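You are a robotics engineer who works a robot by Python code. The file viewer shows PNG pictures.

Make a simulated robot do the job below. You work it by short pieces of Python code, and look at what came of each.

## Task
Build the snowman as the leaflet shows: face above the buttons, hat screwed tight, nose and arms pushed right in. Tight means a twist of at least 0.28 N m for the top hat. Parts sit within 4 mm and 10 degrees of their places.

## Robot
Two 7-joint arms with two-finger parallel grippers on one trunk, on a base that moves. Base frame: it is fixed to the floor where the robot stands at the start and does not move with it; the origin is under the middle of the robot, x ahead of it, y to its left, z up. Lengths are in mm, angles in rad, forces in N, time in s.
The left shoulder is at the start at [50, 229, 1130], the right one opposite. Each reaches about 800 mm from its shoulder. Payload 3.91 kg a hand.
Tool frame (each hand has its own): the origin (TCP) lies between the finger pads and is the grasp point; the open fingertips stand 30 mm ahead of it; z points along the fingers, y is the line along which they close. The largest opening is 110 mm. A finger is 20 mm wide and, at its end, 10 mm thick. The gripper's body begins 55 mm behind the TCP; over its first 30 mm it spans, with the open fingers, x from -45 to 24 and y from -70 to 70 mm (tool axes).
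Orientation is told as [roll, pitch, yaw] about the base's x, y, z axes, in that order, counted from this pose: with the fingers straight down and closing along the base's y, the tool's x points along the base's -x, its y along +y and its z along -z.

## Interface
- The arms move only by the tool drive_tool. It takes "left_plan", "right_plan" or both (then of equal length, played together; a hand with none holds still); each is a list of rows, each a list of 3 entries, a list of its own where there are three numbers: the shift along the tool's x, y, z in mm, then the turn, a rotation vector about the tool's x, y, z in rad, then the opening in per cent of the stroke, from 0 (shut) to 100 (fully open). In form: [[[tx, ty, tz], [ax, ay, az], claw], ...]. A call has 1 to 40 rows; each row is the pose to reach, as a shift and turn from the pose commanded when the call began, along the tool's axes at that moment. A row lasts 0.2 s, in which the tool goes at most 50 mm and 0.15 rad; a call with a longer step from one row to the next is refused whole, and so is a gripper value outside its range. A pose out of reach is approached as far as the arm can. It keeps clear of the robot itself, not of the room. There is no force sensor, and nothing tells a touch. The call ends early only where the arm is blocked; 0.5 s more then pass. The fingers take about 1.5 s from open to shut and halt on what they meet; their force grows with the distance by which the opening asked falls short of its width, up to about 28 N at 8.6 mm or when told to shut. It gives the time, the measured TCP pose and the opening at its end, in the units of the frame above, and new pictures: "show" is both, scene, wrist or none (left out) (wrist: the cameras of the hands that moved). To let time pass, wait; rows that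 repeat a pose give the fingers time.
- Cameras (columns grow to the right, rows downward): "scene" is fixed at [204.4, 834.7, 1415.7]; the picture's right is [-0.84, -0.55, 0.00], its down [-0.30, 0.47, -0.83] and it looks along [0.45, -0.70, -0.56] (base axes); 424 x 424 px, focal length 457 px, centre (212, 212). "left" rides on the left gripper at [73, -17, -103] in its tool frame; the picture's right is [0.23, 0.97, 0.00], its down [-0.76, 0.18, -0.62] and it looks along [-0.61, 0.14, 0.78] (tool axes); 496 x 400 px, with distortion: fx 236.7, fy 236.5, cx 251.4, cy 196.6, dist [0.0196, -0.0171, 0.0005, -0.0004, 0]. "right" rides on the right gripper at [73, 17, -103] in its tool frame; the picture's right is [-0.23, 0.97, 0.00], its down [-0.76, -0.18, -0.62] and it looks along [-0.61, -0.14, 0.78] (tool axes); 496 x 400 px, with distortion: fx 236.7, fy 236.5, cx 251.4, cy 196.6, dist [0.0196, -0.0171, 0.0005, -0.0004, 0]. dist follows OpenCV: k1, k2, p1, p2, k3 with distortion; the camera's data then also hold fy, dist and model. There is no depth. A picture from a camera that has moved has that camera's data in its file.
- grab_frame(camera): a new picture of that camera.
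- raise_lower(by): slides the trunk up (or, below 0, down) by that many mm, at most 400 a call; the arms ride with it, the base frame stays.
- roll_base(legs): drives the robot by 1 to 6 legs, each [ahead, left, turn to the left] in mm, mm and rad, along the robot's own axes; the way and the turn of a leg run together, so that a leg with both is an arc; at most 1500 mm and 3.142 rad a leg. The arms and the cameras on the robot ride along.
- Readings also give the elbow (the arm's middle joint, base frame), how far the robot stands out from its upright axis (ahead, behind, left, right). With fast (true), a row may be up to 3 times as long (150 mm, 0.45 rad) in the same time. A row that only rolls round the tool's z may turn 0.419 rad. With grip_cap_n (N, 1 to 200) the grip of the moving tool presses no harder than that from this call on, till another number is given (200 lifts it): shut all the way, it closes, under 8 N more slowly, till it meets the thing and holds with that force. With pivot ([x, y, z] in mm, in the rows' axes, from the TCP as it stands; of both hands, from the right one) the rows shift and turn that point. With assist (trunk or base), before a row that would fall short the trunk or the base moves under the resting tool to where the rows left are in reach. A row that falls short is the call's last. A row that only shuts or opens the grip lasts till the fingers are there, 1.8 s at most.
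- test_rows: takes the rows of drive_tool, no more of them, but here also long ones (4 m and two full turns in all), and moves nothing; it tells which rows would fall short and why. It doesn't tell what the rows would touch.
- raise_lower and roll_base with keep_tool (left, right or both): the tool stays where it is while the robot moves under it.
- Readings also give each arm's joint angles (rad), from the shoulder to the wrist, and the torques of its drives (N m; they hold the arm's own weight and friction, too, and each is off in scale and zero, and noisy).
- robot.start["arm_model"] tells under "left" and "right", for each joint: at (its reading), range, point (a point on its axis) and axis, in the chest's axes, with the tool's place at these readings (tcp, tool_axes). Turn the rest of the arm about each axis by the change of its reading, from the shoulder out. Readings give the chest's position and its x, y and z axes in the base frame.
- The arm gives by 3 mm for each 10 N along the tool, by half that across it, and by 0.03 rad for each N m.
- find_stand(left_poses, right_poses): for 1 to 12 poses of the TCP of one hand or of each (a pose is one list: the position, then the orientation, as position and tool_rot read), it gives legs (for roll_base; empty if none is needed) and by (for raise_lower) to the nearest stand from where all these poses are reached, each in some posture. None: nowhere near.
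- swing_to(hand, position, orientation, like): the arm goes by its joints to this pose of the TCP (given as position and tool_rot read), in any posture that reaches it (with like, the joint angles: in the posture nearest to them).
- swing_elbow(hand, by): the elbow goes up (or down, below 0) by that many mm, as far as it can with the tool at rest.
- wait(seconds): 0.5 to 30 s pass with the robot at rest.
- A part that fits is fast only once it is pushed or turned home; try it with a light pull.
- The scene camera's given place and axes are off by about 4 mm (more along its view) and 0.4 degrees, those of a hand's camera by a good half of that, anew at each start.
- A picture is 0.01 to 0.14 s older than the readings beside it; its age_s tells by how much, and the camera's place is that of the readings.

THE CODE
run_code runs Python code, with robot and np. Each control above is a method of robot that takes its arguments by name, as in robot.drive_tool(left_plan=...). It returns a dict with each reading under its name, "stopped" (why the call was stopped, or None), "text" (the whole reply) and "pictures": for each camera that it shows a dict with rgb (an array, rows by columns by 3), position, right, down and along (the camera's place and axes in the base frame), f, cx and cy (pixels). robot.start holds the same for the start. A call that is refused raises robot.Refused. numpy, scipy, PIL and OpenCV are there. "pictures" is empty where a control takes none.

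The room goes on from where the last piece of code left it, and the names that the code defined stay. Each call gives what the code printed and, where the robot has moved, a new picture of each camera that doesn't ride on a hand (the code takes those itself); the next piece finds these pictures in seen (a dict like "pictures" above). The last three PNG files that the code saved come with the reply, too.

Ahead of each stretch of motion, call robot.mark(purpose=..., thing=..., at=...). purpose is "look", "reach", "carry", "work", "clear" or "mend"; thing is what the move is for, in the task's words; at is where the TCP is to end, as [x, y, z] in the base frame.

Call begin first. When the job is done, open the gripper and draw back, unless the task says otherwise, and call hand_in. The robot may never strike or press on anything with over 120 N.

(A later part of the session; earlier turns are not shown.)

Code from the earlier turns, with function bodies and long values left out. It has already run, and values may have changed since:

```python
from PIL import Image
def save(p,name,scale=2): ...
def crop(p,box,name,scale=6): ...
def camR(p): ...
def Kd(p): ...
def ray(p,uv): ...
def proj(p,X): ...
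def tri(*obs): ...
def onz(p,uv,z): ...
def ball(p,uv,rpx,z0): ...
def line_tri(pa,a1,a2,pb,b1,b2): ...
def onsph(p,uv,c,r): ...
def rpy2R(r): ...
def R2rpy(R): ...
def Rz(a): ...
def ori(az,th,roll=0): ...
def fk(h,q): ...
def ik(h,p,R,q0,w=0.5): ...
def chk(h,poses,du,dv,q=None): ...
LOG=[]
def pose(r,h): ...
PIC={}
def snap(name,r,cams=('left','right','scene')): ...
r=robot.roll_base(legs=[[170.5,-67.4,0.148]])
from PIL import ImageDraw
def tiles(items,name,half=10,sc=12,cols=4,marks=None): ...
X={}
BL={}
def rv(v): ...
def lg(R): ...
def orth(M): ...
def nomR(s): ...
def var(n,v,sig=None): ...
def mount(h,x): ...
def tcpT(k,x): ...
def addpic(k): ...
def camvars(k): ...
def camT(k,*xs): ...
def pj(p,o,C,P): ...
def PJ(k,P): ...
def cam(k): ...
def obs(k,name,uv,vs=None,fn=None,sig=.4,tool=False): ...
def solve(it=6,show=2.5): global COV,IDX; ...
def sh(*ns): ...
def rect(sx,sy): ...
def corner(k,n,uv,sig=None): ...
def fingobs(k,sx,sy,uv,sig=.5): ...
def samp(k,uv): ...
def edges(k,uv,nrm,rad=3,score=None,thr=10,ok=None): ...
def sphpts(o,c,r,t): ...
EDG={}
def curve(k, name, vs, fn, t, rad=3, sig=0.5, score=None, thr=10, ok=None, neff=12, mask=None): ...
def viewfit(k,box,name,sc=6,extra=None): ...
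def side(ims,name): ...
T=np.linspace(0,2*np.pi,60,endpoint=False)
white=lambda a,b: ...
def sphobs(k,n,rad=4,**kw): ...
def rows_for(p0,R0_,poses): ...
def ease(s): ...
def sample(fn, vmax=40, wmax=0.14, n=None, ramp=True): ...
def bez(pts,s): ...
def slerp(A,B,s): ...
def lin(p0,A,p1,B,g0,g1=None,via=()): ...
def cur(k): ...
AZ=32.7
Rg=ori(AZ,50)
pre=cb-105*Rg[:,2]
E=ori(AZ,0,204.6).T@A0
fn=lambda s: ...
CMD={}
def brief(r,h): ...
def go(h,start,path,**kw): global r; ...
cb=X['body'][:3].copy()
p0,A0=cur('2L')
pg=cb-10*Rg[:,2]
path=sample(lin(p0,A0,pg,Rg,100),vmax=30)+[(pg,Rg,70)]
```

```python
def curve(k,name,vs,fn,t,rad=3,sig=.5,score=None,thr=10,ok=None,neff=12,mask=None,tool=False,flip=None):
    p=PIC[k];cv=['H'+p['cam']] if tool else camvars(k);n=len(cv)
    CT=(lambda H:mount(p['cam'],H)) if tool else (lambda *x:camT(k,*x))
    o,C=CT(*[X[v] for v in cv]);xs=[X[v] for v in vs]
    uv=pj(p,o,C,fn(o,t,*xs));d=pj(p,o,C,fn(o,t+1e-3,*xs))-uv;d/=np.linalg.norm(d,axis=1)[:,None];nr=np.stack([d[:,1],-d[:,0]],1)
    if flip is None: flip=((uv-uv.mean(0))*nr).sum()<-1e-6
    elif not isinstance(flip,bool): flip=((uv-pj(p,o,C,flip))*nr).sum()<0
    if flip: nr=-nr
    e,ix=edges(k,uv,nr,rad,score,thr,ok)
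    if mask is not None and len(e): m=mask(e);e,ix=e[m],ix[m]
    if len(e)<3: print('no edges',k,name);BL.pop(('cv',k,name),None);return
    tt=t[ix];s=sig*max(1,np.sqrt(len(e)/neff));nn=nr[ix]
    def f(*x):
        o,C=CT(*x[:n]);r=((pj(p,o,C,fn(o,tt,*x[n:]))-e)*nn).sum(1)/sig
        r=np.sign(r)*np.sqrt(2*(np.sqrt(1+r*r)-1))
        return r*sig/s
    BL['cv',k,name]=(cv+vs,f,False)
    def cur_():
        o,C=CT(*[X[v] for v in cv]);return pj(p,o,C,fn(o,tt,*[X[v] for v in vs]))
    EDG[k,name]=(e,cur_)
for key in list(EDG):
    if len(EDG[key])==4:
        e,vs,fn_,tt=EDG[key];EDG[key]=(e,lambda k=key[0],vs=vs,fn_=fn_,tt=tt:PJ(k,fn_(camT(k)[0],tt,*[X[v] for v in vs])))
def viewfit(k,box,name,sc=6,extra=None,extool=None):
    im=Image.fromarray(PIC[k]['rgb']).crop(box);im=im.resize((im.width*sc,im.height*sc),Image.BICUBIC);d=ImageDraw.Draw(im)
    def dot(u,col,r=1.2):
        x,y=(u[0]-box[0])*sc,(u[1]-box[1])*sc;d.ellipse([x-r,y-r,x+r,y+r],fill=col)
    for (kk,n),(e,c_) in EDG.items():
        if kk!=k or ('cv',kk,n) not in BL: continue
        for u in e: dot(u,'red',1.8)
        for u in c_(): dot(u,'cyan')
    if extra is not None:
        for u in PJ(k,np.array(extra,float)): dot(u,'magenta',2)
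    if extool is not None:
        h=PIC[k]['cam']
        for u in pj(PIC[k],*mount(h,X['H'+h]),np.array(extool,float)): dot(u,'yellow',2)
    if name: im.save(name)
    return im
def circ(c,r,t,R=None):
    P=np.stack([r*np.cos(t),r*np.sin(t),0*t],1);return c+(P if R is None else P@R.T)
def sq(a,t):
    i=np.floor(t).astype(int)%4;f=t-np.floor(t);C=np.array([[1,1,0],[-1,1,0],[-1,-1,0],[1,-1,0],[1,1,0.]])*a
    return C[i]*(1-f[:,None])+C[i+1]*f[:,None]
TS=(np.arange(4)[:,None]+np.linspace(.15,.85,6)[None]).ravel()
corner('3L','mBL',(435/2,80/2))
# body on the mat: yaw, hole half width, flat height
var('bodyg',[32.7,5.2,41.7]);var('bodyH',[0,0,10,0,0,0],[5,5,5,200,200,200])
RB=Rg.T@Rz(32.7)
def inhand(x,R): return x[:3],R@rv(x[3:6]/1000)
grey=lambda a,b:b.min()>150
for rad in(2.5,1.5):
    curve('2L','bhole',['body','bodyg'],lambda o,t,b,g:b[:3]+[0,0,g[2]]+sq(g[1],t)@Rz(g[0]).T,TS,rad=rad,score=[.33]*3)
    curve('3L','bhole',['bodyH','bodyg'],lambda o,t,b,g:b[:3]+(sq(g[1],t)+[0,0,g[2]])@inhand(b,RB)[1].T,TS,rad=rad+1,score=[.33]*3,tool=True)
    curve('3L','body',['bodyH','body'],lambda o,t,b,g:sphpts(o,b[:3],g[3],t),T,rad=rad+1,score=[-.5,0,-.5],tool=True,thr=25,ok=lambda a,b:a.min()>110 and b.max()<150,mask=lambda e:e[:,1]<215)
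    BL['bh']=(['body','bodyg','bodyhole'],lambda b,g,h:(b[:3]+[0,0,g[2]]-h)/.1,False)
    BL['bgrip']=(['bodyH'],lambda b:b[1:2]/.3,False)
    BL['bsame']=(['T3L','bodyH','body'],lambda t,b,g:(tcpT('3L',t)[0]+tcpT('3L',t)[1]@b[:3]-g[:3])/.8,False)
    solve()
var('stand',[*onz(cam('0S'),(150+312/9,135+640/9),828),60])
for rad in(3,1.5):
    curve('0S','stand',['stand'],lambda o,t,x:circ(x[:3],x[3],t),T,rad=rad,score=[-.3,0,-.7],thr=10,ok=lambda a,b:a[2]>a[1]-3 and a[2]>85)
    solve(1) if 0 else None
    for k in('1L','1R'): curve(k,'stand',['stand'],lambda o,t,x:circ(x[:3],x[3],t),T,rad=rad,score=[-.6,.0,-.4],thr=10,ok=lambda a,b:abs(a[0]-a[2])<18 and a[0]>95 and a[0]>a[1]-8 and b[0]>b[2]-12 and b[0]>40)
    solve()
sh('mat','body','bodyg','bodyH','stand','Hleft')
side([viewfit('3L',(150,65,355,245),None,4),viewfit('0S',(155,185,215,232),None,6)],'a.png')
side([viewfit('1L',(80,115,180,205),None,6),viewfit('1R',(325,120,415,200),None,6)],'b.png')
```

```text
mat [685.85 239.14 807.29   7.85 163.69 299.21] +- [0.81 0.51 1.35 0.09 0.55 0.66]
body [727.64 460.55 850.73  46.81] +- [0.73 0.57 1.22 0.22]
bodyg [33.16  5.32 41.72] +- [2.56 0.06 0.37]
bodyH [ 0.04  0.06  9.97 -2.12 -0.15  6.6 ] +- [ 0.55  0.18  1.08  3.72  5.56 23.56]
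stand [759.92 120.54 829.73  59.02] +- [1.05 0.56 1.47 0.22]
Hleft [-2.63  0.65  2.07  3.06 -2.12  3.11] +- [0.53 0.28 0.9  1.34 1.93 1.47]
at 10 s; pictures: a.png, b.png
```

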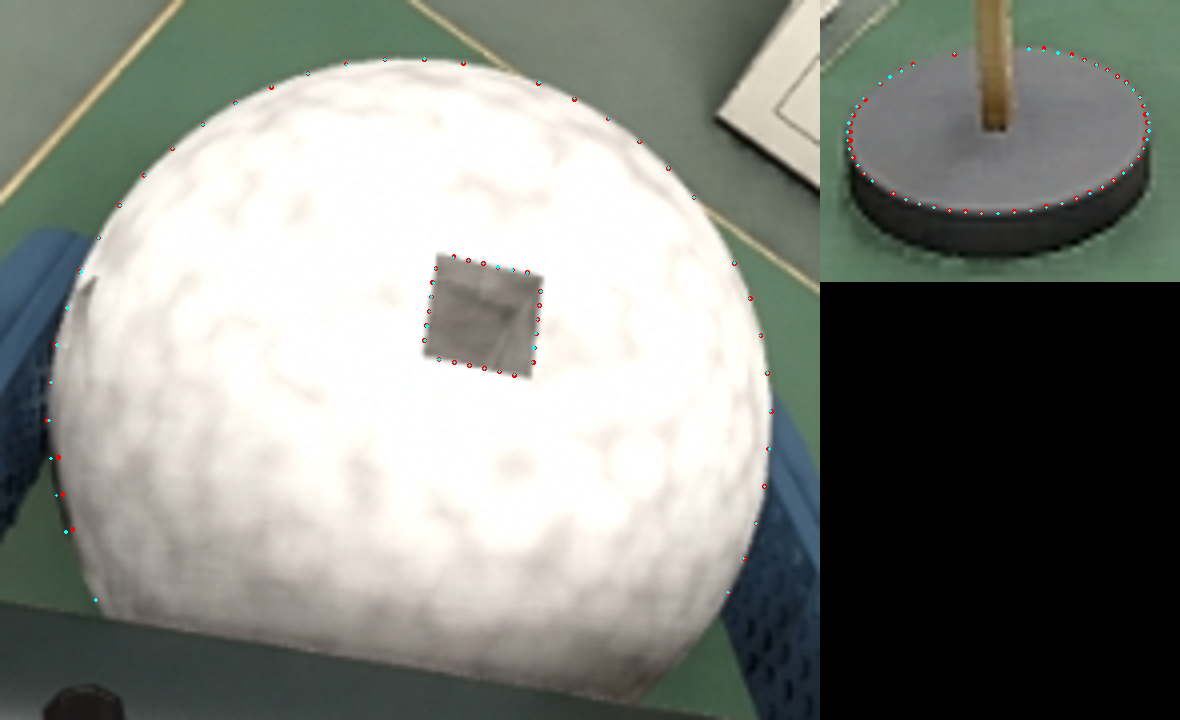

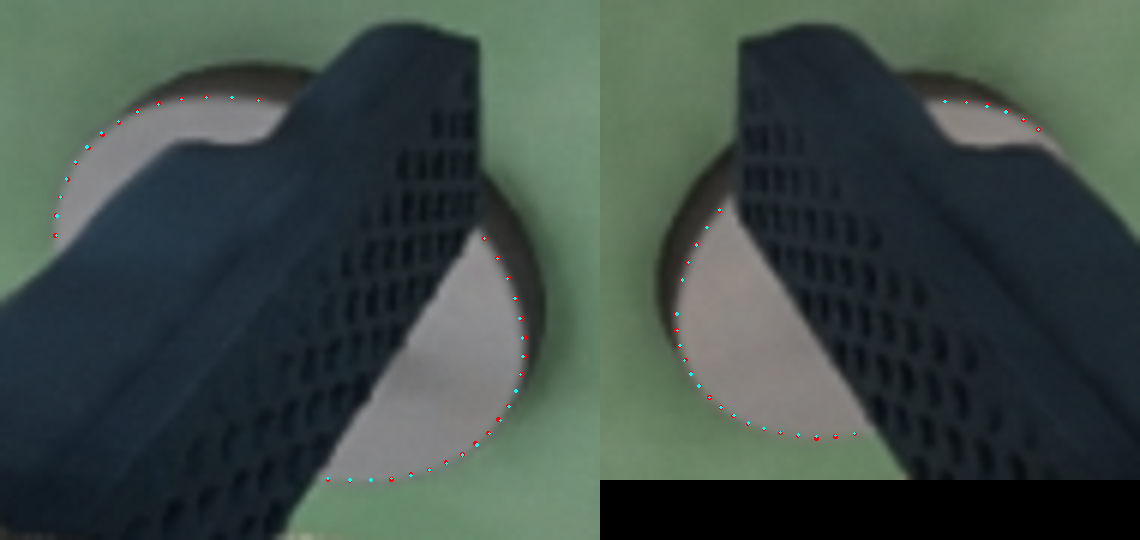

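```python
st=X['stand'][:3].copy()
def online(p,uv,c):
    o,v=ray(p,uv);t=((c[:2]-o[:2])@v[:2])/(v[:2]@v[:2]);return o+t*v
for n,uv in dict(tip=(170+160/14,140+118/14),shoulder=(170+172/14,140+215/14),studbase=(170+170/14,140+190/14),foot=(170+197/14,140+925/14)).items(): print(n,online(cam('0S'),uv,st))
def vproj(h,p,R,P):
    b,B=mount(h,X['H'+h]);return pj(PIC['1'+h[0].upper()],p+R@b,R@B,np.array(P,float))
for du,dv,z,az in [(-50,110,1000,12),(-60,90,1020,10),(-70,70,1030,9),(-80,40,1035,8),(-90,80,980,10)]:
    c=st+Rz(8)@[du,dv,0];c[2]=z;R=ori(az,50)
    print(du,dv,z,vproj('left',c-10*R[:,2],R,[st,st+[0,0,80],st+[0,0,150]]).round().tolist())
```

```text
tip [760.82 121.23 979.46]
shoulder [759.93 120.55 962.69]
studbase [760.03 120.62 967.04]
foot [761.2  121.53 830.14]
-50 110 1000 [[316.0, 195.0], [350.0, 180.0], [405.0, 157.0]]
-60 90 1020 [[297.0, 185.0], [323.0, 168.0], [363.0, 143.0]]
-70 70 1030 [[282.0, 176.0], [303.0, 158.0], [334.0, 130.0]]
-80 40 1035 [[262.0, 166.0], [277.0, 145.0], [299.0, 113.0]]
-90 80 980 [[304.0, 154.0], [337.0, 125.0], [390.0, 76.0]]
at 10 s; pictures: none, as the robot has not moved
```

```python
c=st+Rz(8)@[-75,115,0];c[2]=1000;R1=ori(11,50);p1=c-10*R1[:,2]
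print(vproj('left',p1,R1,[st,st+[0,0,80],st+[0,0,150]]))
p0,A0=CMD['left']
robot.mark(purpose='carry',thing='snowman body (big ball)',at=(st+[0,0,41.7]-10*ori(8,50)[:,2]).tolist())
f=lambda s:(bez([p0,p0+[0,0,90],p1+[-10,80,-20],p1],s),slerp(A0,R1,ease(s)),70)
go('left',(p0,A0),sample(f,vmax=35))
snap('4',r,('left','scene'));addpic('4L');save(PIC['4L'],'left.png')
```

```text
[[321.87 176.92]
 [356.81 156.97]
 [411.86 125.52]]
t 12.7 stopped None
  left [660.9, 220.3, 1007.4] [-0.013, 0.875, -2.955] gap 92.6 
   q [1.346, 0.932, -1.325, 2.142, -2.477, 1.408, 1.251] 
   tau [13.27, 2.41, 6.27, -0.24, -0.75, -0.38, -0.14] elbow [351.5, 438.9, 1094.3]
  chest [174.2, -57.4, 1132.7] ["left joints allow a turn about the tool's z of: [4.887, -2.269]"]
  off target (tool axes) [-0.3   1.95 -1.87] [8.86 2.36 3.45] world [-1.23 -2.22  0.97]
at 13 s; pictures: scene, left.png
```

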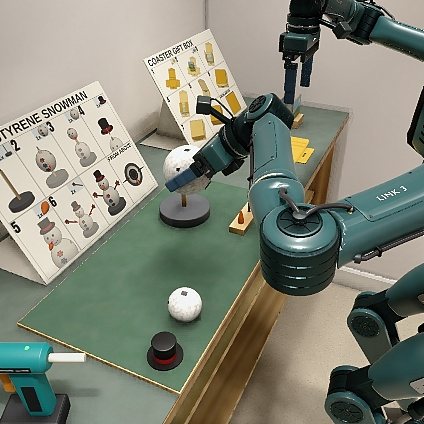

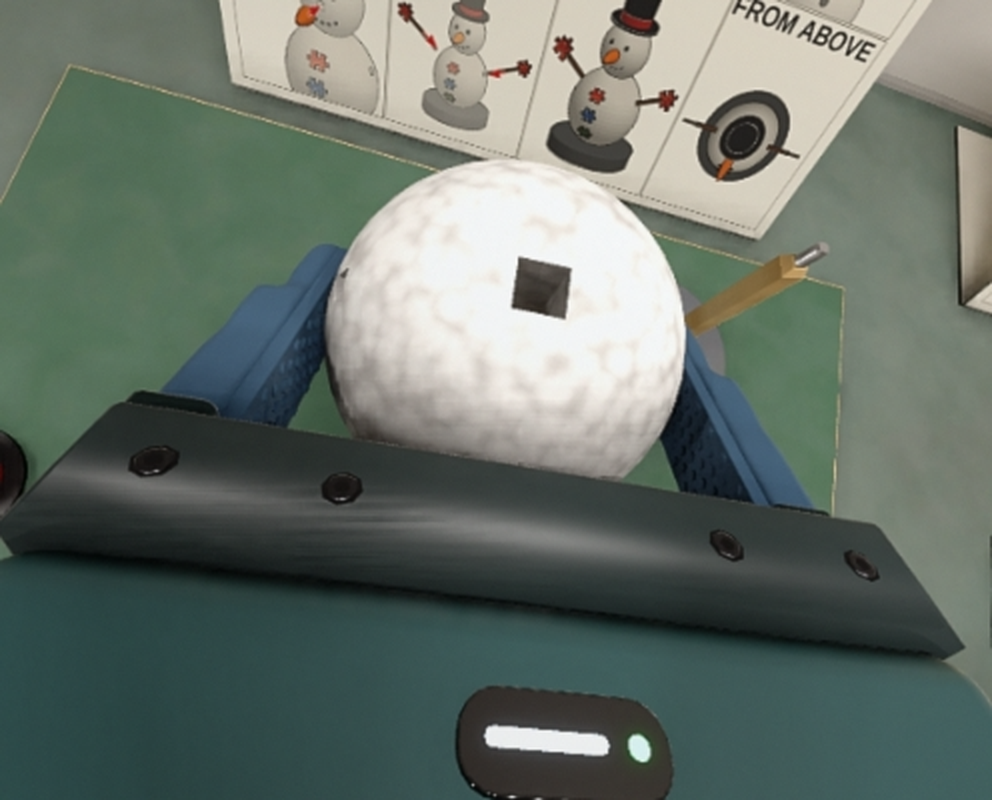

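```python
crop(PIC['4L'],(338,112,428,178),'a.png',13)
crop(PIC['4L'],(190,0,450,125),'b.png',4)
tiles([('4L',PJ('4L',rect(1,1)(X['mat']))[0]),('4L',PJ('4L',rect(1,-1)(X['mat']))[0])],'c.png')
```

```text
at 13 s; pictures: a.png, b.png, c.png
```

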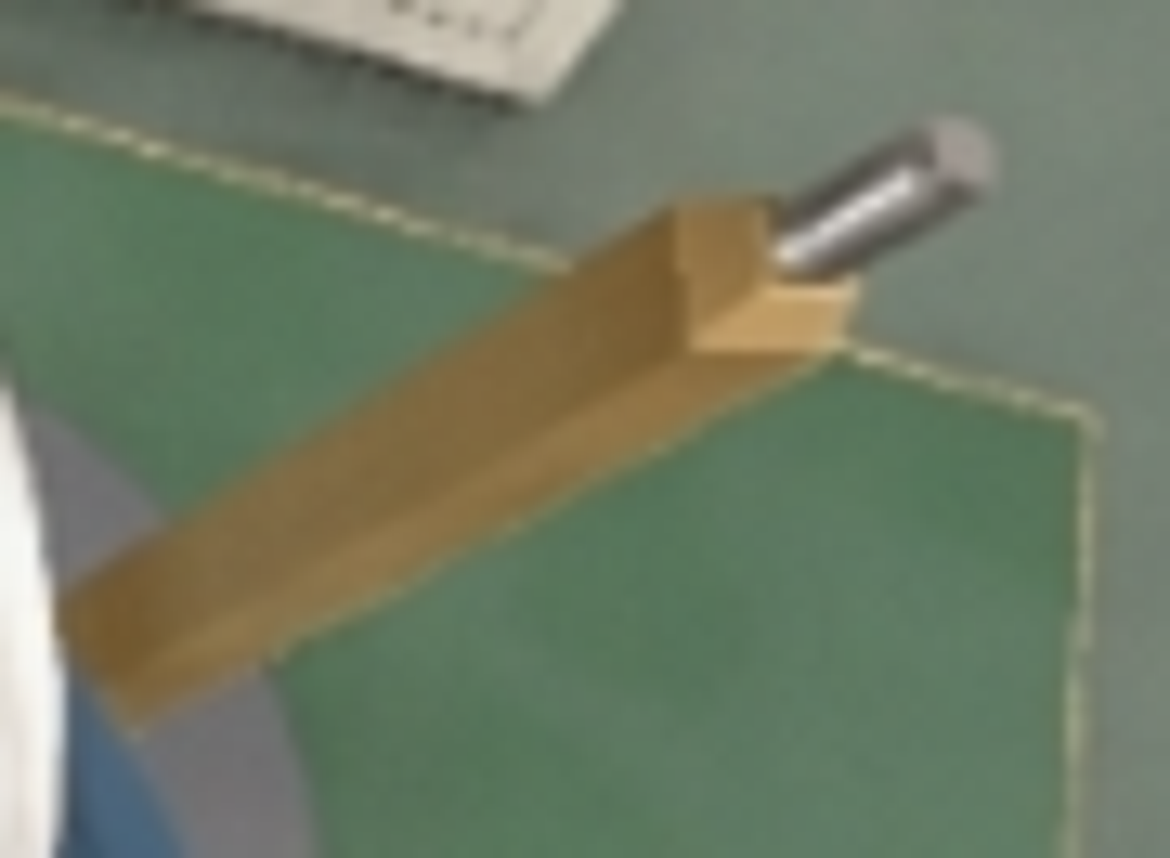

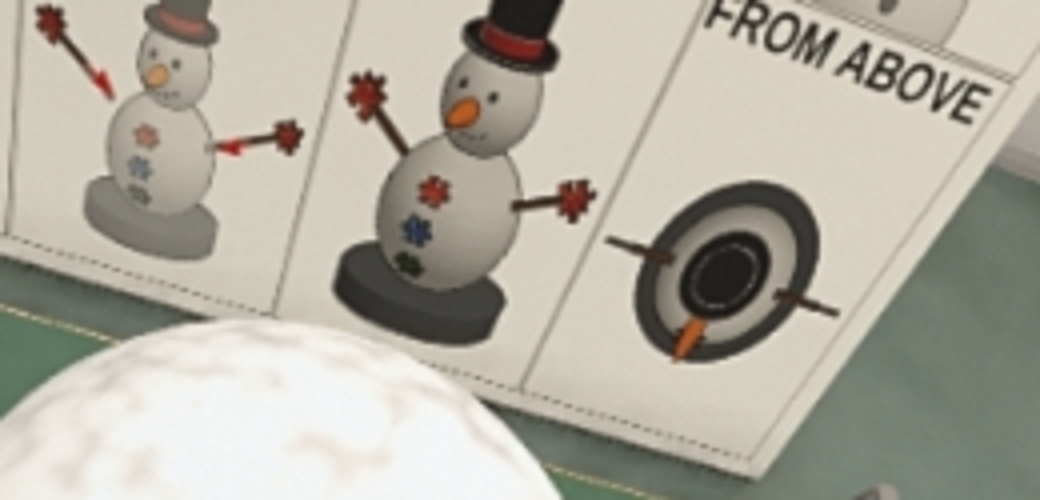

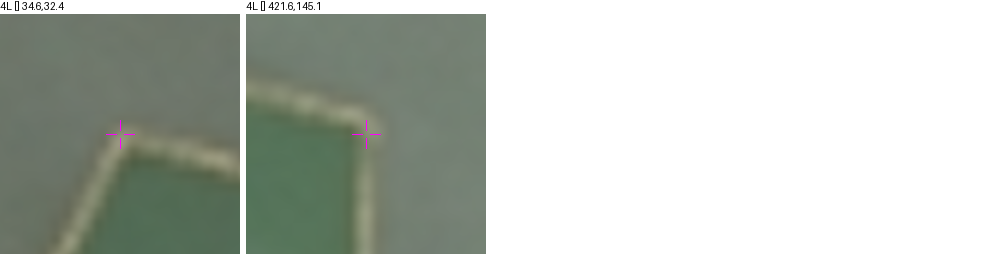

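```python
corner('4L','mBL',(34.8,32.6));corner('4L','mBR',(338+1090/13,112+413/13))
var('pole',[0,5,131,149],[40,.5,10,10])  # yaw, half width, shoulder height, tip height
def pc(sx,sy): return lambda s,g:s[:3]+Rz(g[0])@np.array([sx*g[1],sy*g[1],g[2]])
q=lambda a,b:(338+a/13,112+b/13)
obs('4L','p++',q(673,206),['stand','pole'],pc(1,1),sig=.35);obs('4L','p-+',q(692,351),['stand','pole'],pc(-1,1),sig=.3);obs('4L','p--',q(838,350),['stand','pole'],pc(-1,-1),sig=.35)
tipf=lambda s,g:s[:3]+[0,0,g[3]]
obs('4L','tip',q(962,152),['stand','pole'],tipf,sig=.3)
obs('0S','tip',(170+162/14,140+122/14),['stand','pole'],tipf,sig=.7)
solve()
def pedge(sx,sy): return lambda o,t,s,g:s[:3]+Rz(g[0])@np.array([sx*g[1],sy*g[1],0])+np.outer(t,[0,0,1])
for rad in(2,1.5):
    ax=X['stand'][:3]+[0,0,95]
    curve('4L','e1',['stand','pole'],pedge(1,1),np.linspace(65,125,20),rad=rad,score=[-1,.5,.5],thr=5,flip=ax,neff=4,sig=.35)
    curve('4L','e2',['stand','pole'],pedge(-1,-1),np.linspace(65,125,20),rad=rad,score=[-1,.5,.5],thr=5,flip=ax,neff=4,sig=.35)
    curve('4L','e3',['stand','pole'],pedge(-1,1),np.linspace(65,125,20),rad=1.5,score=[.33]*3,thr=2,flip=ax+[20,0,0],neff=4,sig=.35)
    curve('0S','e1',['stand','pole'],pedge(1,1),np.linspace(10,120,20),rad=rad,score=[-.6,0,.6],thr=5,flip=ax,neff=3)
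    curve('0S','e2',['stand','pole'],pedge(-1,-1),np.linspace(10,120,20),rad=rad,score=[-.6,0,.6],thr=5,flip=ax,neff=3)
    solve()
sh('stand','pole','T4L','mat','Hleft')
side([viewfit('4L',(338,112,428,178),None,10),viewfit('0S',(170,140,200,215),None,9)],'a.png')
```

```text
stand [759.64 120.4  830.1   58.99] +- [0.91 0.52 1.4  0.21]
pole [ 22.43   5.02 133.65 150.08] +- [1.12 0.08 0.91 0.9 ]
T4L [-0.31  1.2  -0.18 -0.94  0.71 -2.32] +- [0.49 0.49 0.51 1.08 1.13 1.1 ]
mat [686.05 239.18 807.17   7.88 163.92 299.16] +- [0.71 0.44 1.27 0.08 0.47 0.66]
Hleft [-2.56  0.66  2.05  3.07 -2.29  3.58] +- [0.51 0.26 0.89 1.22 1.7  1.32]
at 13 s; pictures: a.png
```

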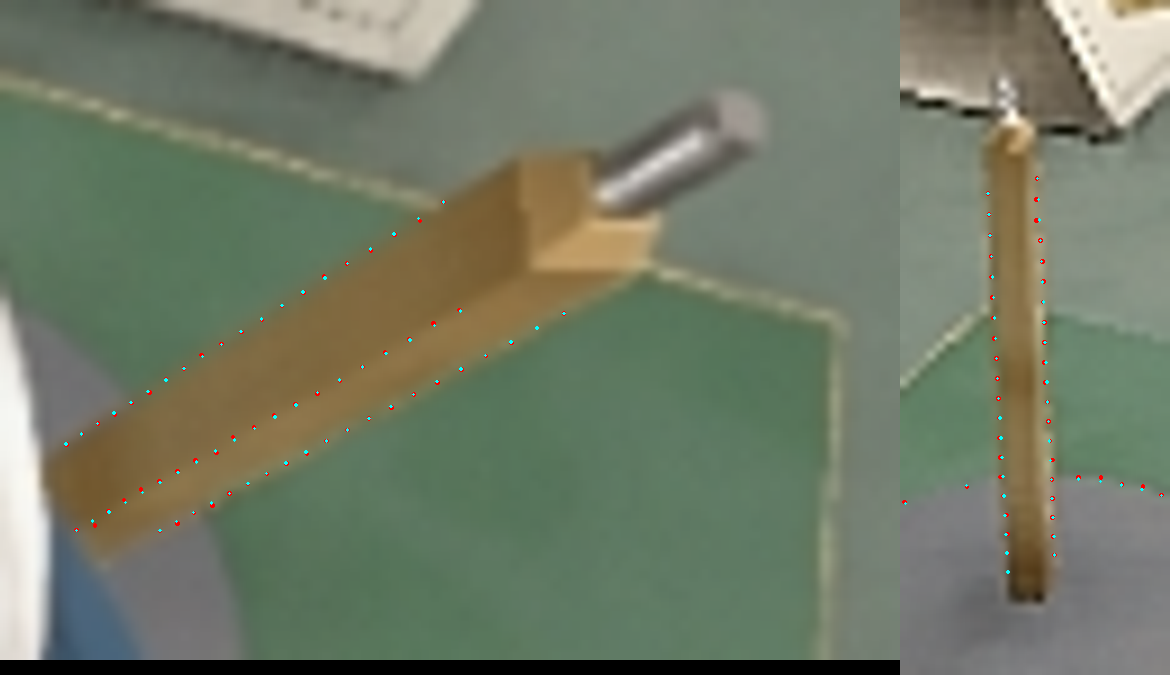

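```python
def tool_for(cw,Rw,ct,Rt):
    R=Rw@Rt.T;return cw-R@ct,R
st=X['stand'][:3].copy();YAW=X['pole'][0]
ct,Rt=inhand(X['bodyH'],RB)
p1,R1=tool_for(st+[0,0,150+41.7+10],Rz(YAW),ct,Rt)
p2,_=tool_for(st+[0,0,41.7],Rz(YAW),ct,Rt)
p0,A0=CMD['left']
f=lambda s:(bez([p0,p0+[20,-30,45],p1+[-10,15,12],p1],s),slerp(A0,R1,ease(s)),70)
path=sample(f,vmax=28)
print(robot.test_rows(left_plan=rows_for(p0,A0,path+sample(lin(p1,R1,p2,R1,70))))['text'])
```

```text
every row is in reach
at 13 s; pictures: scene
```

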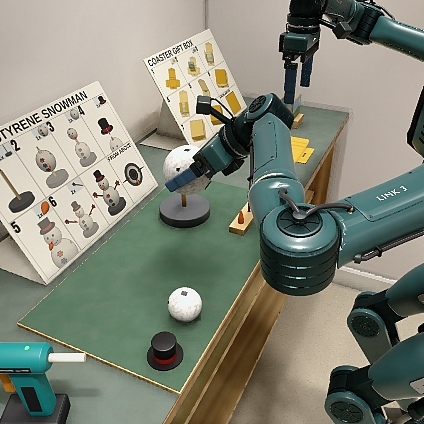

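```python
go('left',(p0,A0),path)
snap('5',r,('left','scene'));addpic('5L');save(PIC['5L'],'left.png');crop(PIC['5S'],(135,85,245,235),'a.png',7)
```

```text
t 14.4 stopped None
  left [752.2, 116.9, 1037.7] [-0.014, 0.873, -2.767] gap 92.6 
   q [1.504, 0.387, -1.379, 1.648, -2.492, 1.625, 1.382] 
   tau [16.22, 1.58, 6.7, -0.22, -0.95, -0.25, -0.15] elbow [468.0, 315.6, 1110.5]
  chest [173.8, -55.7, 1126.7] ["left joints allow a turn about the tool's z of: [4.887, -1.92]"]
  off target (tool axes) [-0.69  0.48 -0.14] [4.65 0.41 5.44] world [-0.33 -0.66 -0.43]
at 14 s; pictures: scene, left.png, a.png
```

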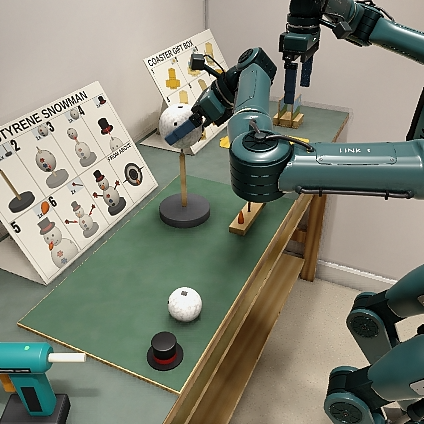

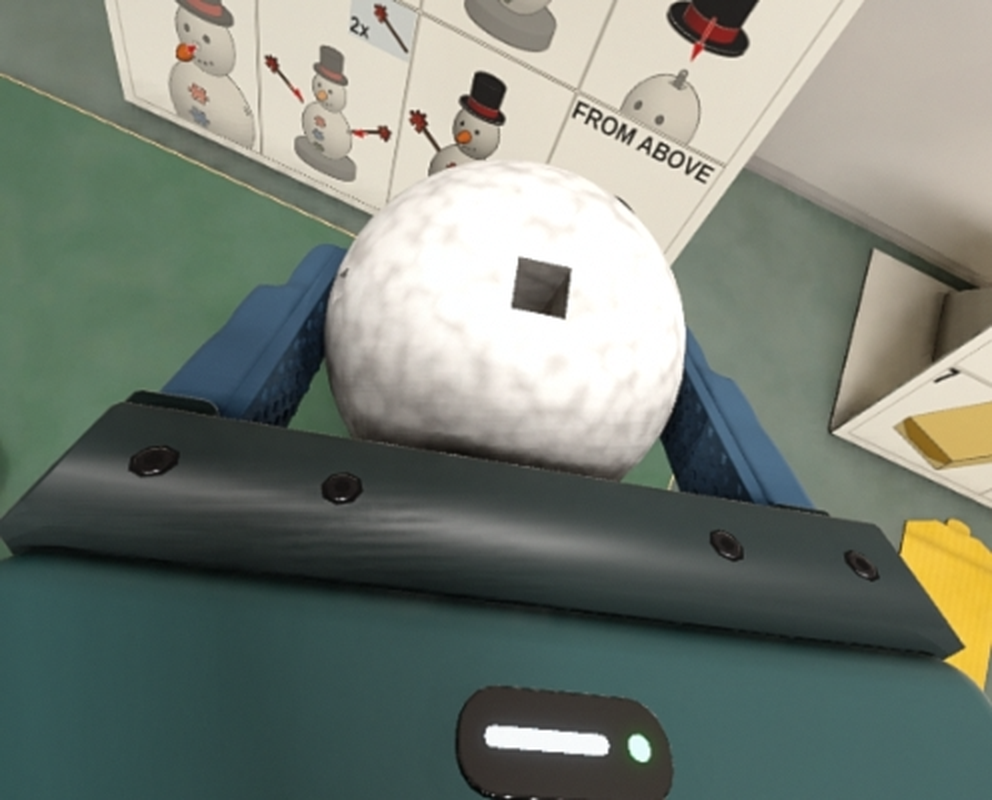

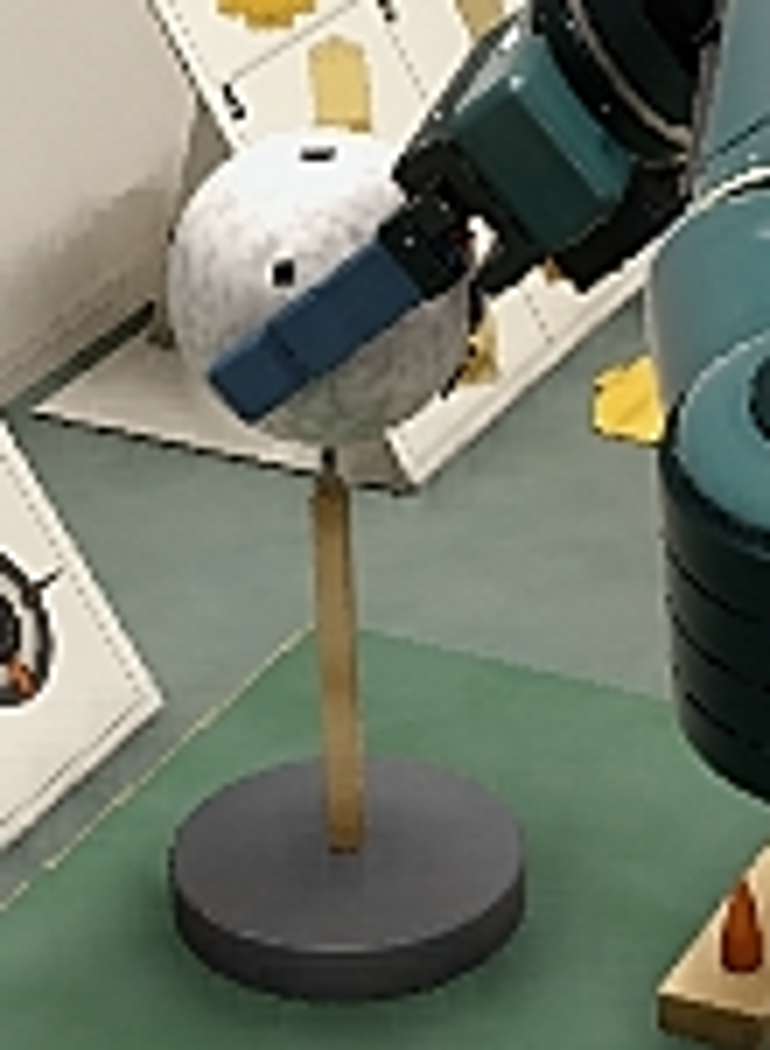

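```python
def land(name,obs_,sig=.5):
    if name not in X: var(name,tri(*[(cam(k),uv) for k,uv in obs_])[0])
    for k,uv in obs_: obs(k,name,uv,sig=sig)
land('lfBL',[('2L',(617/2,147/2)),('3L',(660/2,188/2)),('4L',(231/2,83/2)),('5L',(125/2,99/2))],.7)
def wbody(k,P): return lambda t,b: tcpT(k,t)[0]+tcpT(k,t)[1]@(b[:3]+inhand(b,RB)[1]@np.array(P,float))
obs('5S','bh',(135+317/7,85+154/7),['T5L','bodyH'],wbody('5L',[0,0,41.7]),sig=.35)
solve()
def mline(k,name,a,b,ts,**kw):
    curve(k,name,['mat'],lambda o,t,m:m[:3]+(np.array([a[0]*(m[4]),a[1]*m[5],0])[None]*(1-t[:,None])+np.array([b[0]*m[4],b[1]*m[5],0])[None]*t[:,None])@Rz(m[3]).T,ts,**kw)
sh('T5L','lfBL')
c=wbody('5L',[0,0,-41.7])(X['T5L'],X['bodyH']);c2=wbody('5L',[0,0,41.7])(X['T5L'],X['bodyH'])
print('bottom',c-X['stand'][:3],'top',c2-X['stand'][:3],lg(cur('5L')[1]@inhand(X['bodyH'],RB)[1]))
print(online(cam('5S'),(135+317/7,85+154/7),X['stand'][:3])-X['stand'][:3])
viewfit('5S',(150,95,215,170),'a.png',12,extra=np.r_[sphpts(camT('5S')[0],(c+c2)/2,46.8,T),[c2],[X['stand'][:3]+[0,0,150]]]);
```

```text
T5L [ 0.33 -0.26  0.31 -1.11  0.85 -1.14] +- [0.53 0.55 0.53 1.12 1.15 1.16]
lfBL [843.74 461.26 805.34] +- [1.23 0.72 1.54]
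bottom [ -0.26  -0.66 159.87] top [ -0.    -1.12 243.27] [0.01 0.   0.39]
[ -0.58  -0.45 243.57]
at 14 s; pictures: a.png
```

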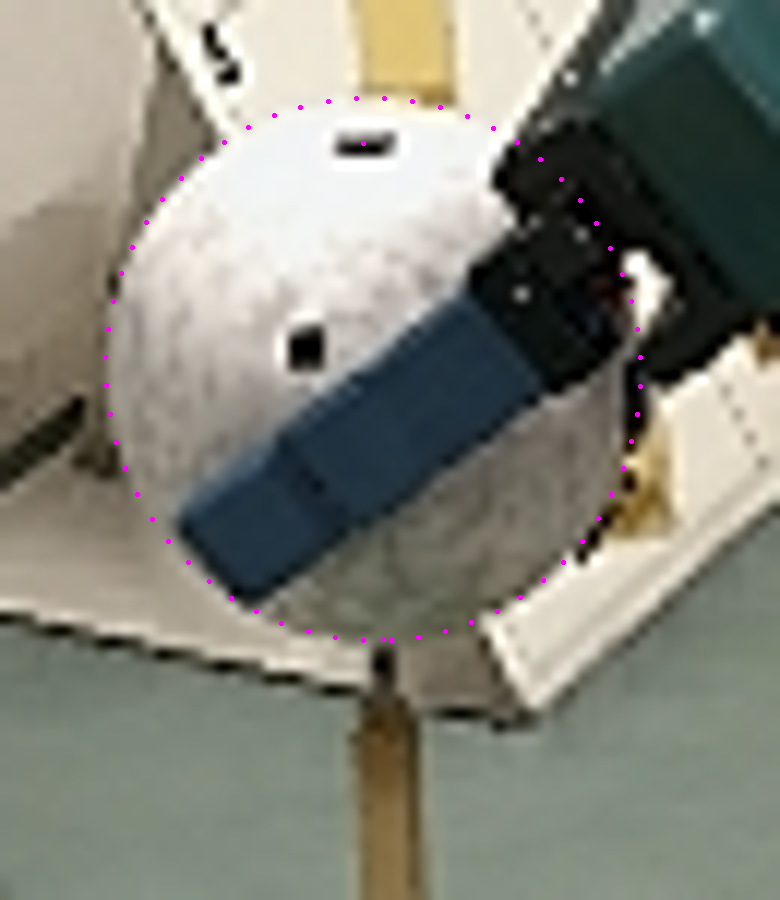

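```python
p0,A0=CMD['left'];p1=p0+[0.2,0.6,-42]
go('left',(p0,A0),sample(lin(p0,A0,p1,A0,70,via=[p0+[.3,.8,-12]]),vmax=6))
snap('6',r,('left','scene'));addpic('6L');save(PIC['6L'],'left.png')
```

```text
t 16.5 stopped None
  left [752.5, 116.7, 994.1] [-0.014, 0.873, -2.769] gap 92.6 
   q [1.431, 0.394, -1.422, 1.653, -2.56, 1.576, 1.428] 
   tau [16.16, 1.05, 6.51, 0.27, -0.81, -0.33, -0.17] elbow [466.3, 318.3, 1090.1]
  chest [173.8, -55.6, 1126.7] ["left joints allow a turn about the tool's z of: [4.887, -1.745]"]
  off target (tool axes) [-2.04  1.27  0.72] [3.11 0.42 6.73] world [-0.23 -1.46 -2.03]
at 17 s; pictures: scene, left.png
```

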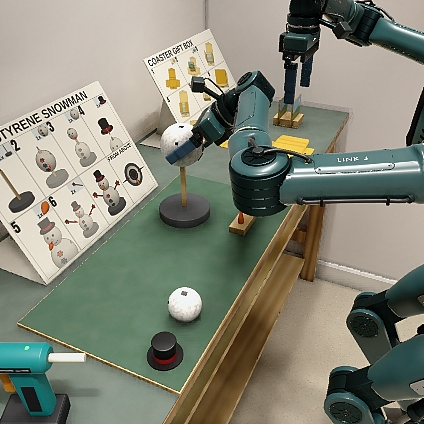

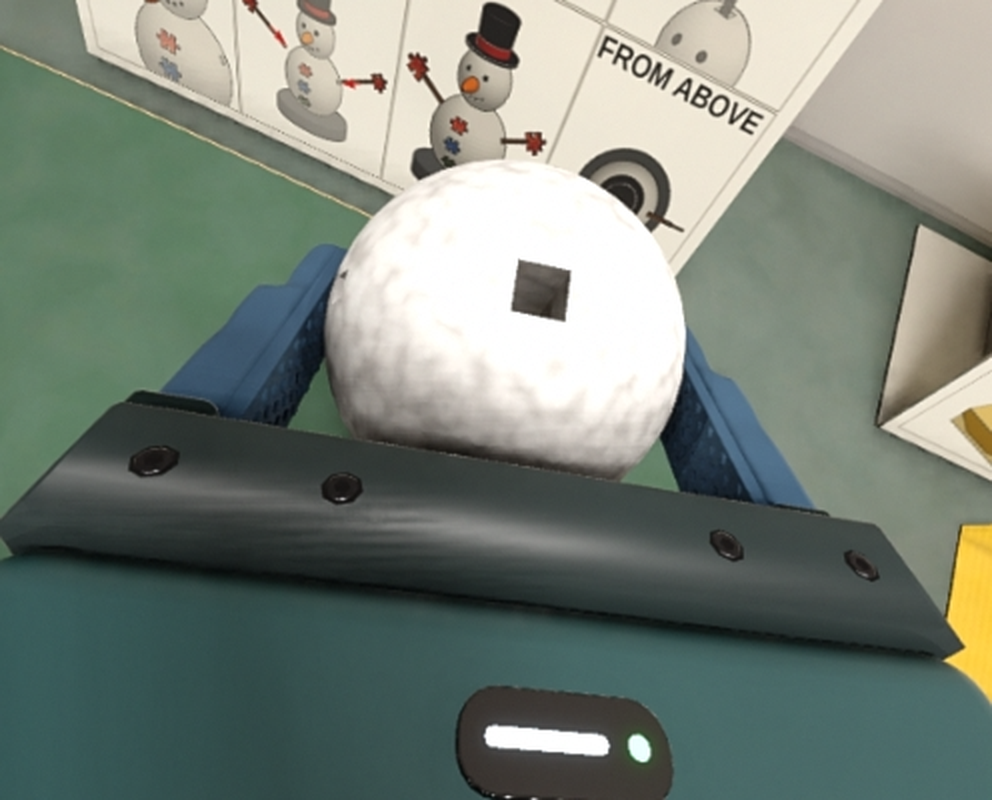

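```python
p0,A0=CMD['left'];p1=p0+[0,0,-118.5]
path=sample(lin(p0,A0,p1+[0,0,6],A0,70),vmax=16)+[(p1+[0,0,2.5],A0,70),(p1,A0,70)]
go('left',(p0,A0),path)
snap('7',r,('left','scene'));addpic('7L');save(PIC['7L'],'left.png');crop(PIC['7S'],(145,130,275,245),'a.png',7)
```

```text
t 18.9 stopped None
  left [751.5, 117.4, 880.8] [-0.006, 0.881, -2.761] gap 92.6 
   q [1.293, 0.384, -1.595, 1.578, -2.717, 1.403, 1.59] 
   tau [11.26, 0.55, 3.13, -0.42, 0.36, 0.0, -0.14] elbow [457.6, 313.9, 1045.7]
  chest [173.8, -56.6, 1124.1] ["left joints allow a turn about the tool's z of: [5.236, -1.571]"]
  off target (tool axes) [ 1.51  0.23 -3.12] [1.24 8.37 1.54] world [-1.23 -0.76  3.17]
at 19 s; pictures: scene, left.png, a.png
```

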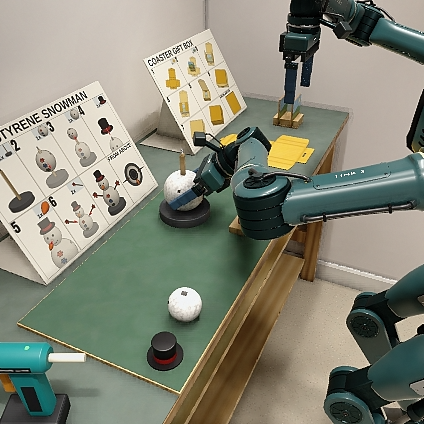

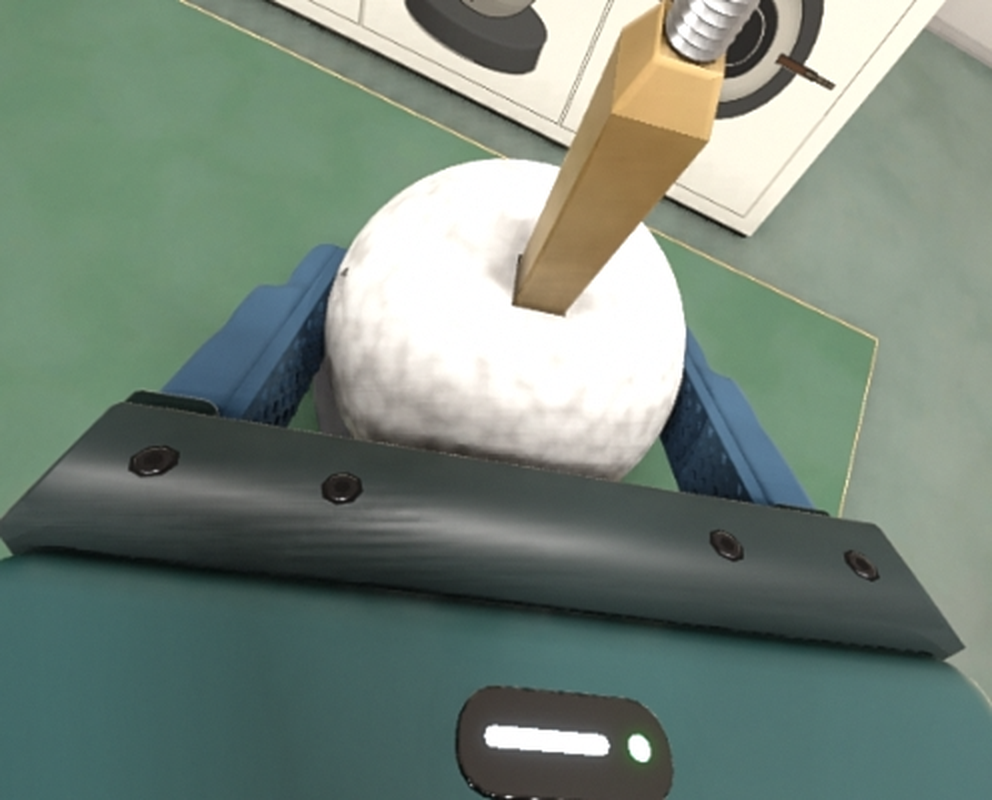

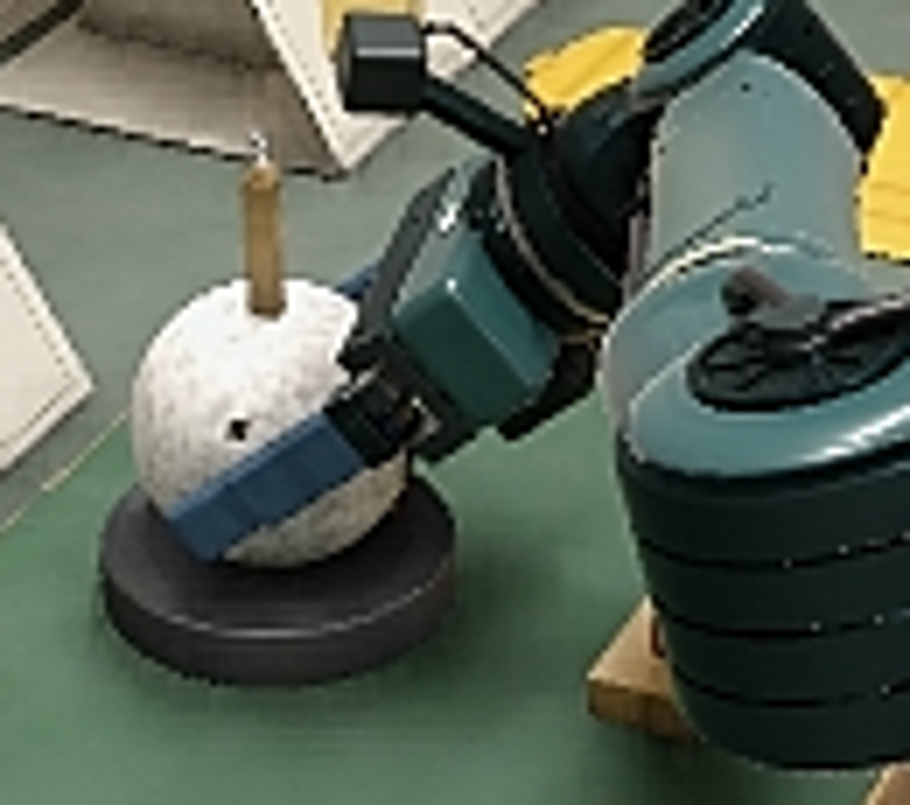

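```python
side([viewfit('7L',(280,0,385,85),None,8),viewfit('7L',(245,115,305,170),None,8)],'a.png')
crop(PIC['7S'],(155,150,215,232),'b.png',13)
```

```text
at 19 s; pictures: a.png, b.png
```

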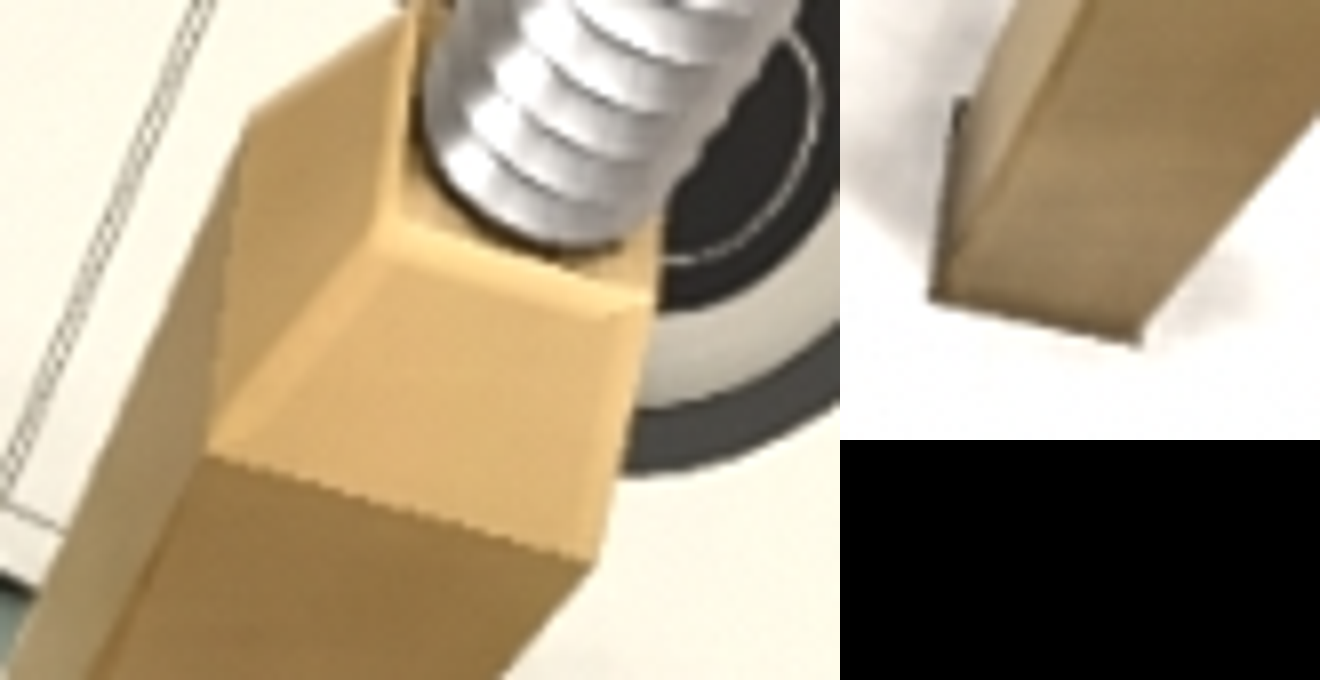

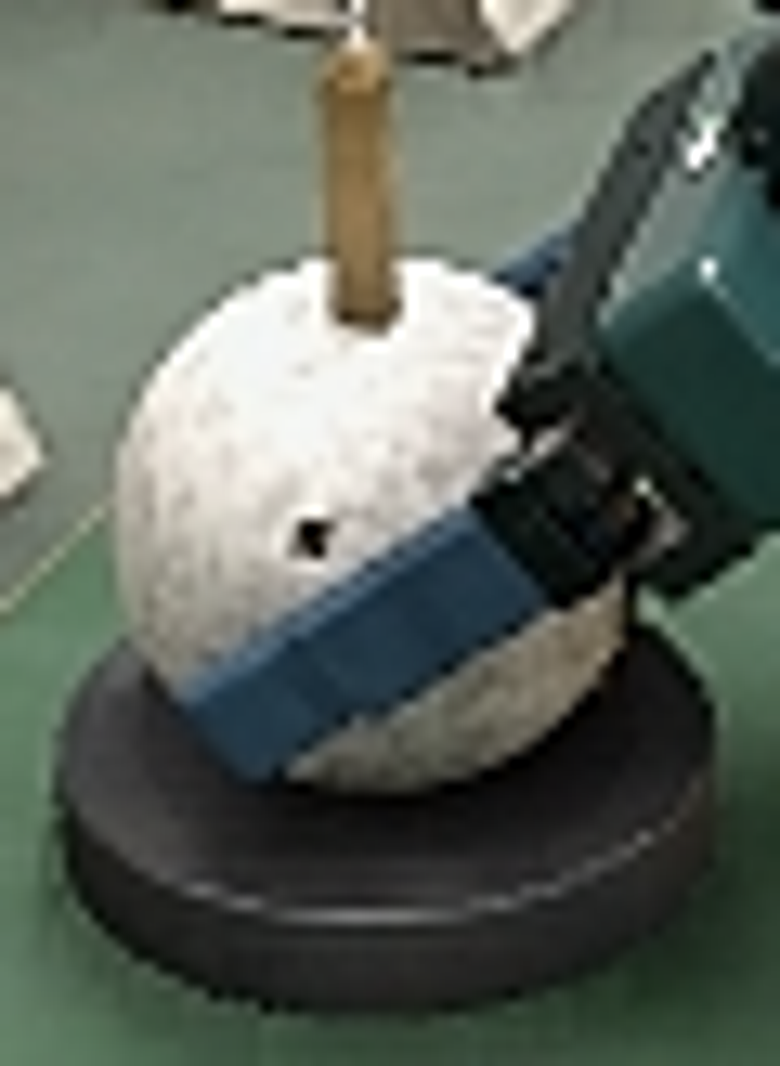

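```python
q=lambda a,b:(280+a/8,b/8)
# the pole may lean a little under the hand, so it gets its own small shift
var('pd7',[0,0],[.7,.7])
def pc7(sx,sy): return lambda s,g,d:pc(sx,sy)(s,g)+[d[0],d[1],0]
for n,uv,sx,sy in[('p++',q(243,128),1,1),('p-+',q(207,451),-1,1),('p--',q(593,567),-1,-1)]: obs('7L',n,uv,['stand','pole','pd7'],pc7(sx,sy),sig=.6)
corner('7L','mBR',(877/2,340/2));corner('6L','mBL',(0,0));BL.pop(('pt','6L','mBL'))
land('lfBR',[('4L',(755/2,239/2)),('7L',(748/2,237/2))],.7)
var('b7',[0,0,42],[.4,.4,5])
q=lambda a,b:(245+(a-840)/8,115+b/8)
for n,uv,sx,sy in[('h++',q(955,97),1,1),('h-+',q(927,302),-1,1),('h--',q(1141,349),-1,-1)]:
    obs('7L',n,uv,['stand','pole','b7','bodyg'],lambda s,g,b,bg,sx=sx,sy=sy:s[:3]+b+Rz(g[0])@np.array([sx*bg[1],sy*bg[1],bg[2]]),sig=.4)
solve()
fb=lambda o,t,s,b,g:sphpts(o,s[:3]+b,g[3],t)
for rad in(3,2):
    curve('7L','body',['stand','b7','body'],fb,T,rad=rad,score=[-.5,0,-.5],thr=25,ok=lambda a,b:a.min()>110 and b.max()<150,mask=lambda e:e[:,1]<200)
    curve('7S','body',['stand','b7','body'],fb,T,rad=rad,score=[-.5,0,-.5],thr=25,ok=lambda a,b:a.min()>90 and b.max()<150,mask=lambda e:(e[:,0]<172)|(e[:,1]>203))
    solve()
sh('b7','pd7','stand','pole','T7L','bodyg','body','mat')
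side([viewfit('7L',(150,65,355,245),None,4),viewfit('7S',(155,150,215,232),None,8)],'a.png')
```

```text
b7 [-0.25  0.06 44.21] +- [0.32 0.29 0.69]
pd7 [ 0.01 -0.01] +- [0.48 0.31]
stand [759.68 120.36 830.32  58.99] +- [0.68 0.39 1.22 0.2 ]
pole [ 21.91   4.93 133.01 149.55] +- [0.47 0.06 0.73 0.76]
T7L [ 0.51  0.13  0.21 -0.99  1.27 -1.88] +- [0.44 0.41 0.46 1.08 1.1  1.13]
bodyg [33.16  5.35 41.72] +- [2.57 0.05 0.29]
body [727.75 460.48 850.59  46.91] +- [0.67 0.49 1.11 0.17]
mat [686.11 239.18 807.08   7.89 163.92 299.21] +- [0.65 0.39 1.18 0.07 0.41 0.58]
at 19 s; pictures: a.png
```

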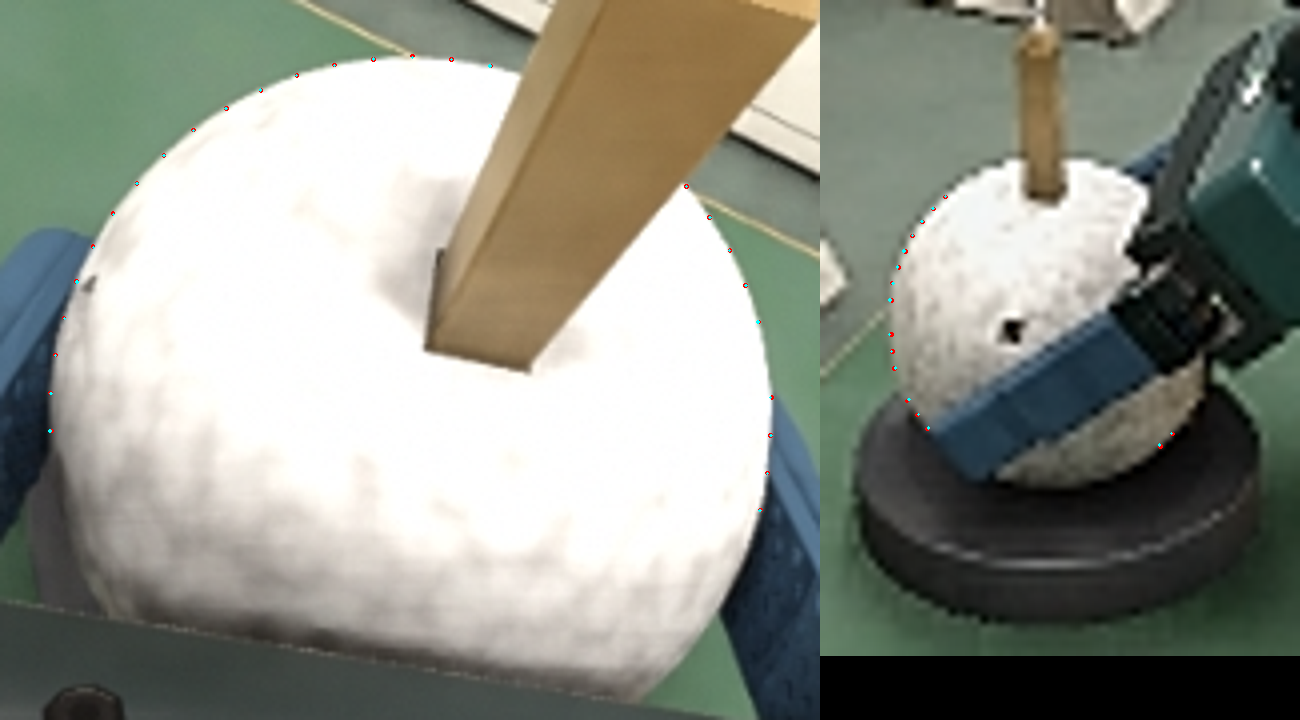

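```python
p0,A0=CMD['left'];ch=X['head'][:3].copy()
robot.mark(purpose='clear',thing='snowman body (big ball)',at=(p0-70*A0[:,2]).tolist())
pa=p0+[0,0,2.5];pb=pa-70*A0[:,2]
go('left',(p0,A0),[(pa,A0,100),(pa,A0,100)]+sample(lin(pa,A0,pb,A0,100),vmax=28))
Rh=ori(23.7,0);ph=ch+[0,0,15+70]
robot.mark(purpose='reach',thing='snowman head (small ball)',at=(ch+[0,0,15]).tolist())
f=lambda s:(bez([pb,pb-50*A0[:,2]+[0,0,20],ph+[0,-30,50],ph],s),slerp(A0,Rh,ease(s)),100-28*s)
go('left',(pb,A0),sample(f))
snap('8',r,('left','scene'));addpic('8L');save(PIC['8L'],'left.png')
```

```text
t 20.5 stopped None
  left [704.3, 96.2, 924.3] [-0.015, 0.871, -2.77] gap 109.5 
   q [1.347, 0.407, -1.571, 1.805, -2.66, 1.606, 1.639] 
   tau [15.92, 0.15, 6.83, 0.56, -0.78, 0.05, -0.2] elbow [459.0, 322.4, 1064.0]
  chest [174.9, -56.3, 1126.2] ["left joints allow a turn about the tool's z of: [5.236, -1.571]"]
  off target (tool axes) [-0.32  2.07  0.91] [ 3.36 -1.57  7.39] world [ 1.23 -1.73 -0.83]
t 23.1 stopped None
  left [567.0, 381.0, 919.2] [0.0, -0.002, -2.726] gap 79.6 
   q [1.306, 1.183, -1.278, 1.721, -1.662, 1.634, 0.794] 
   tau [12.21, 3.06, 6.95, -0.06, -0.07, -0.16, -0.15] elbow [281.6, 474.1, 1094.9]
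  chest [173.7, -56.7, 1123.2] ["left joints allow a turn about the tool's z of: [3.665, -2.094]"]
  off target (tool axes) [-1.05  0.65  2.07] [-0.   -2.   -1.95] world [-0.7  -1.02 -2.07]
at 23 s; pictures: scene, left.png
```

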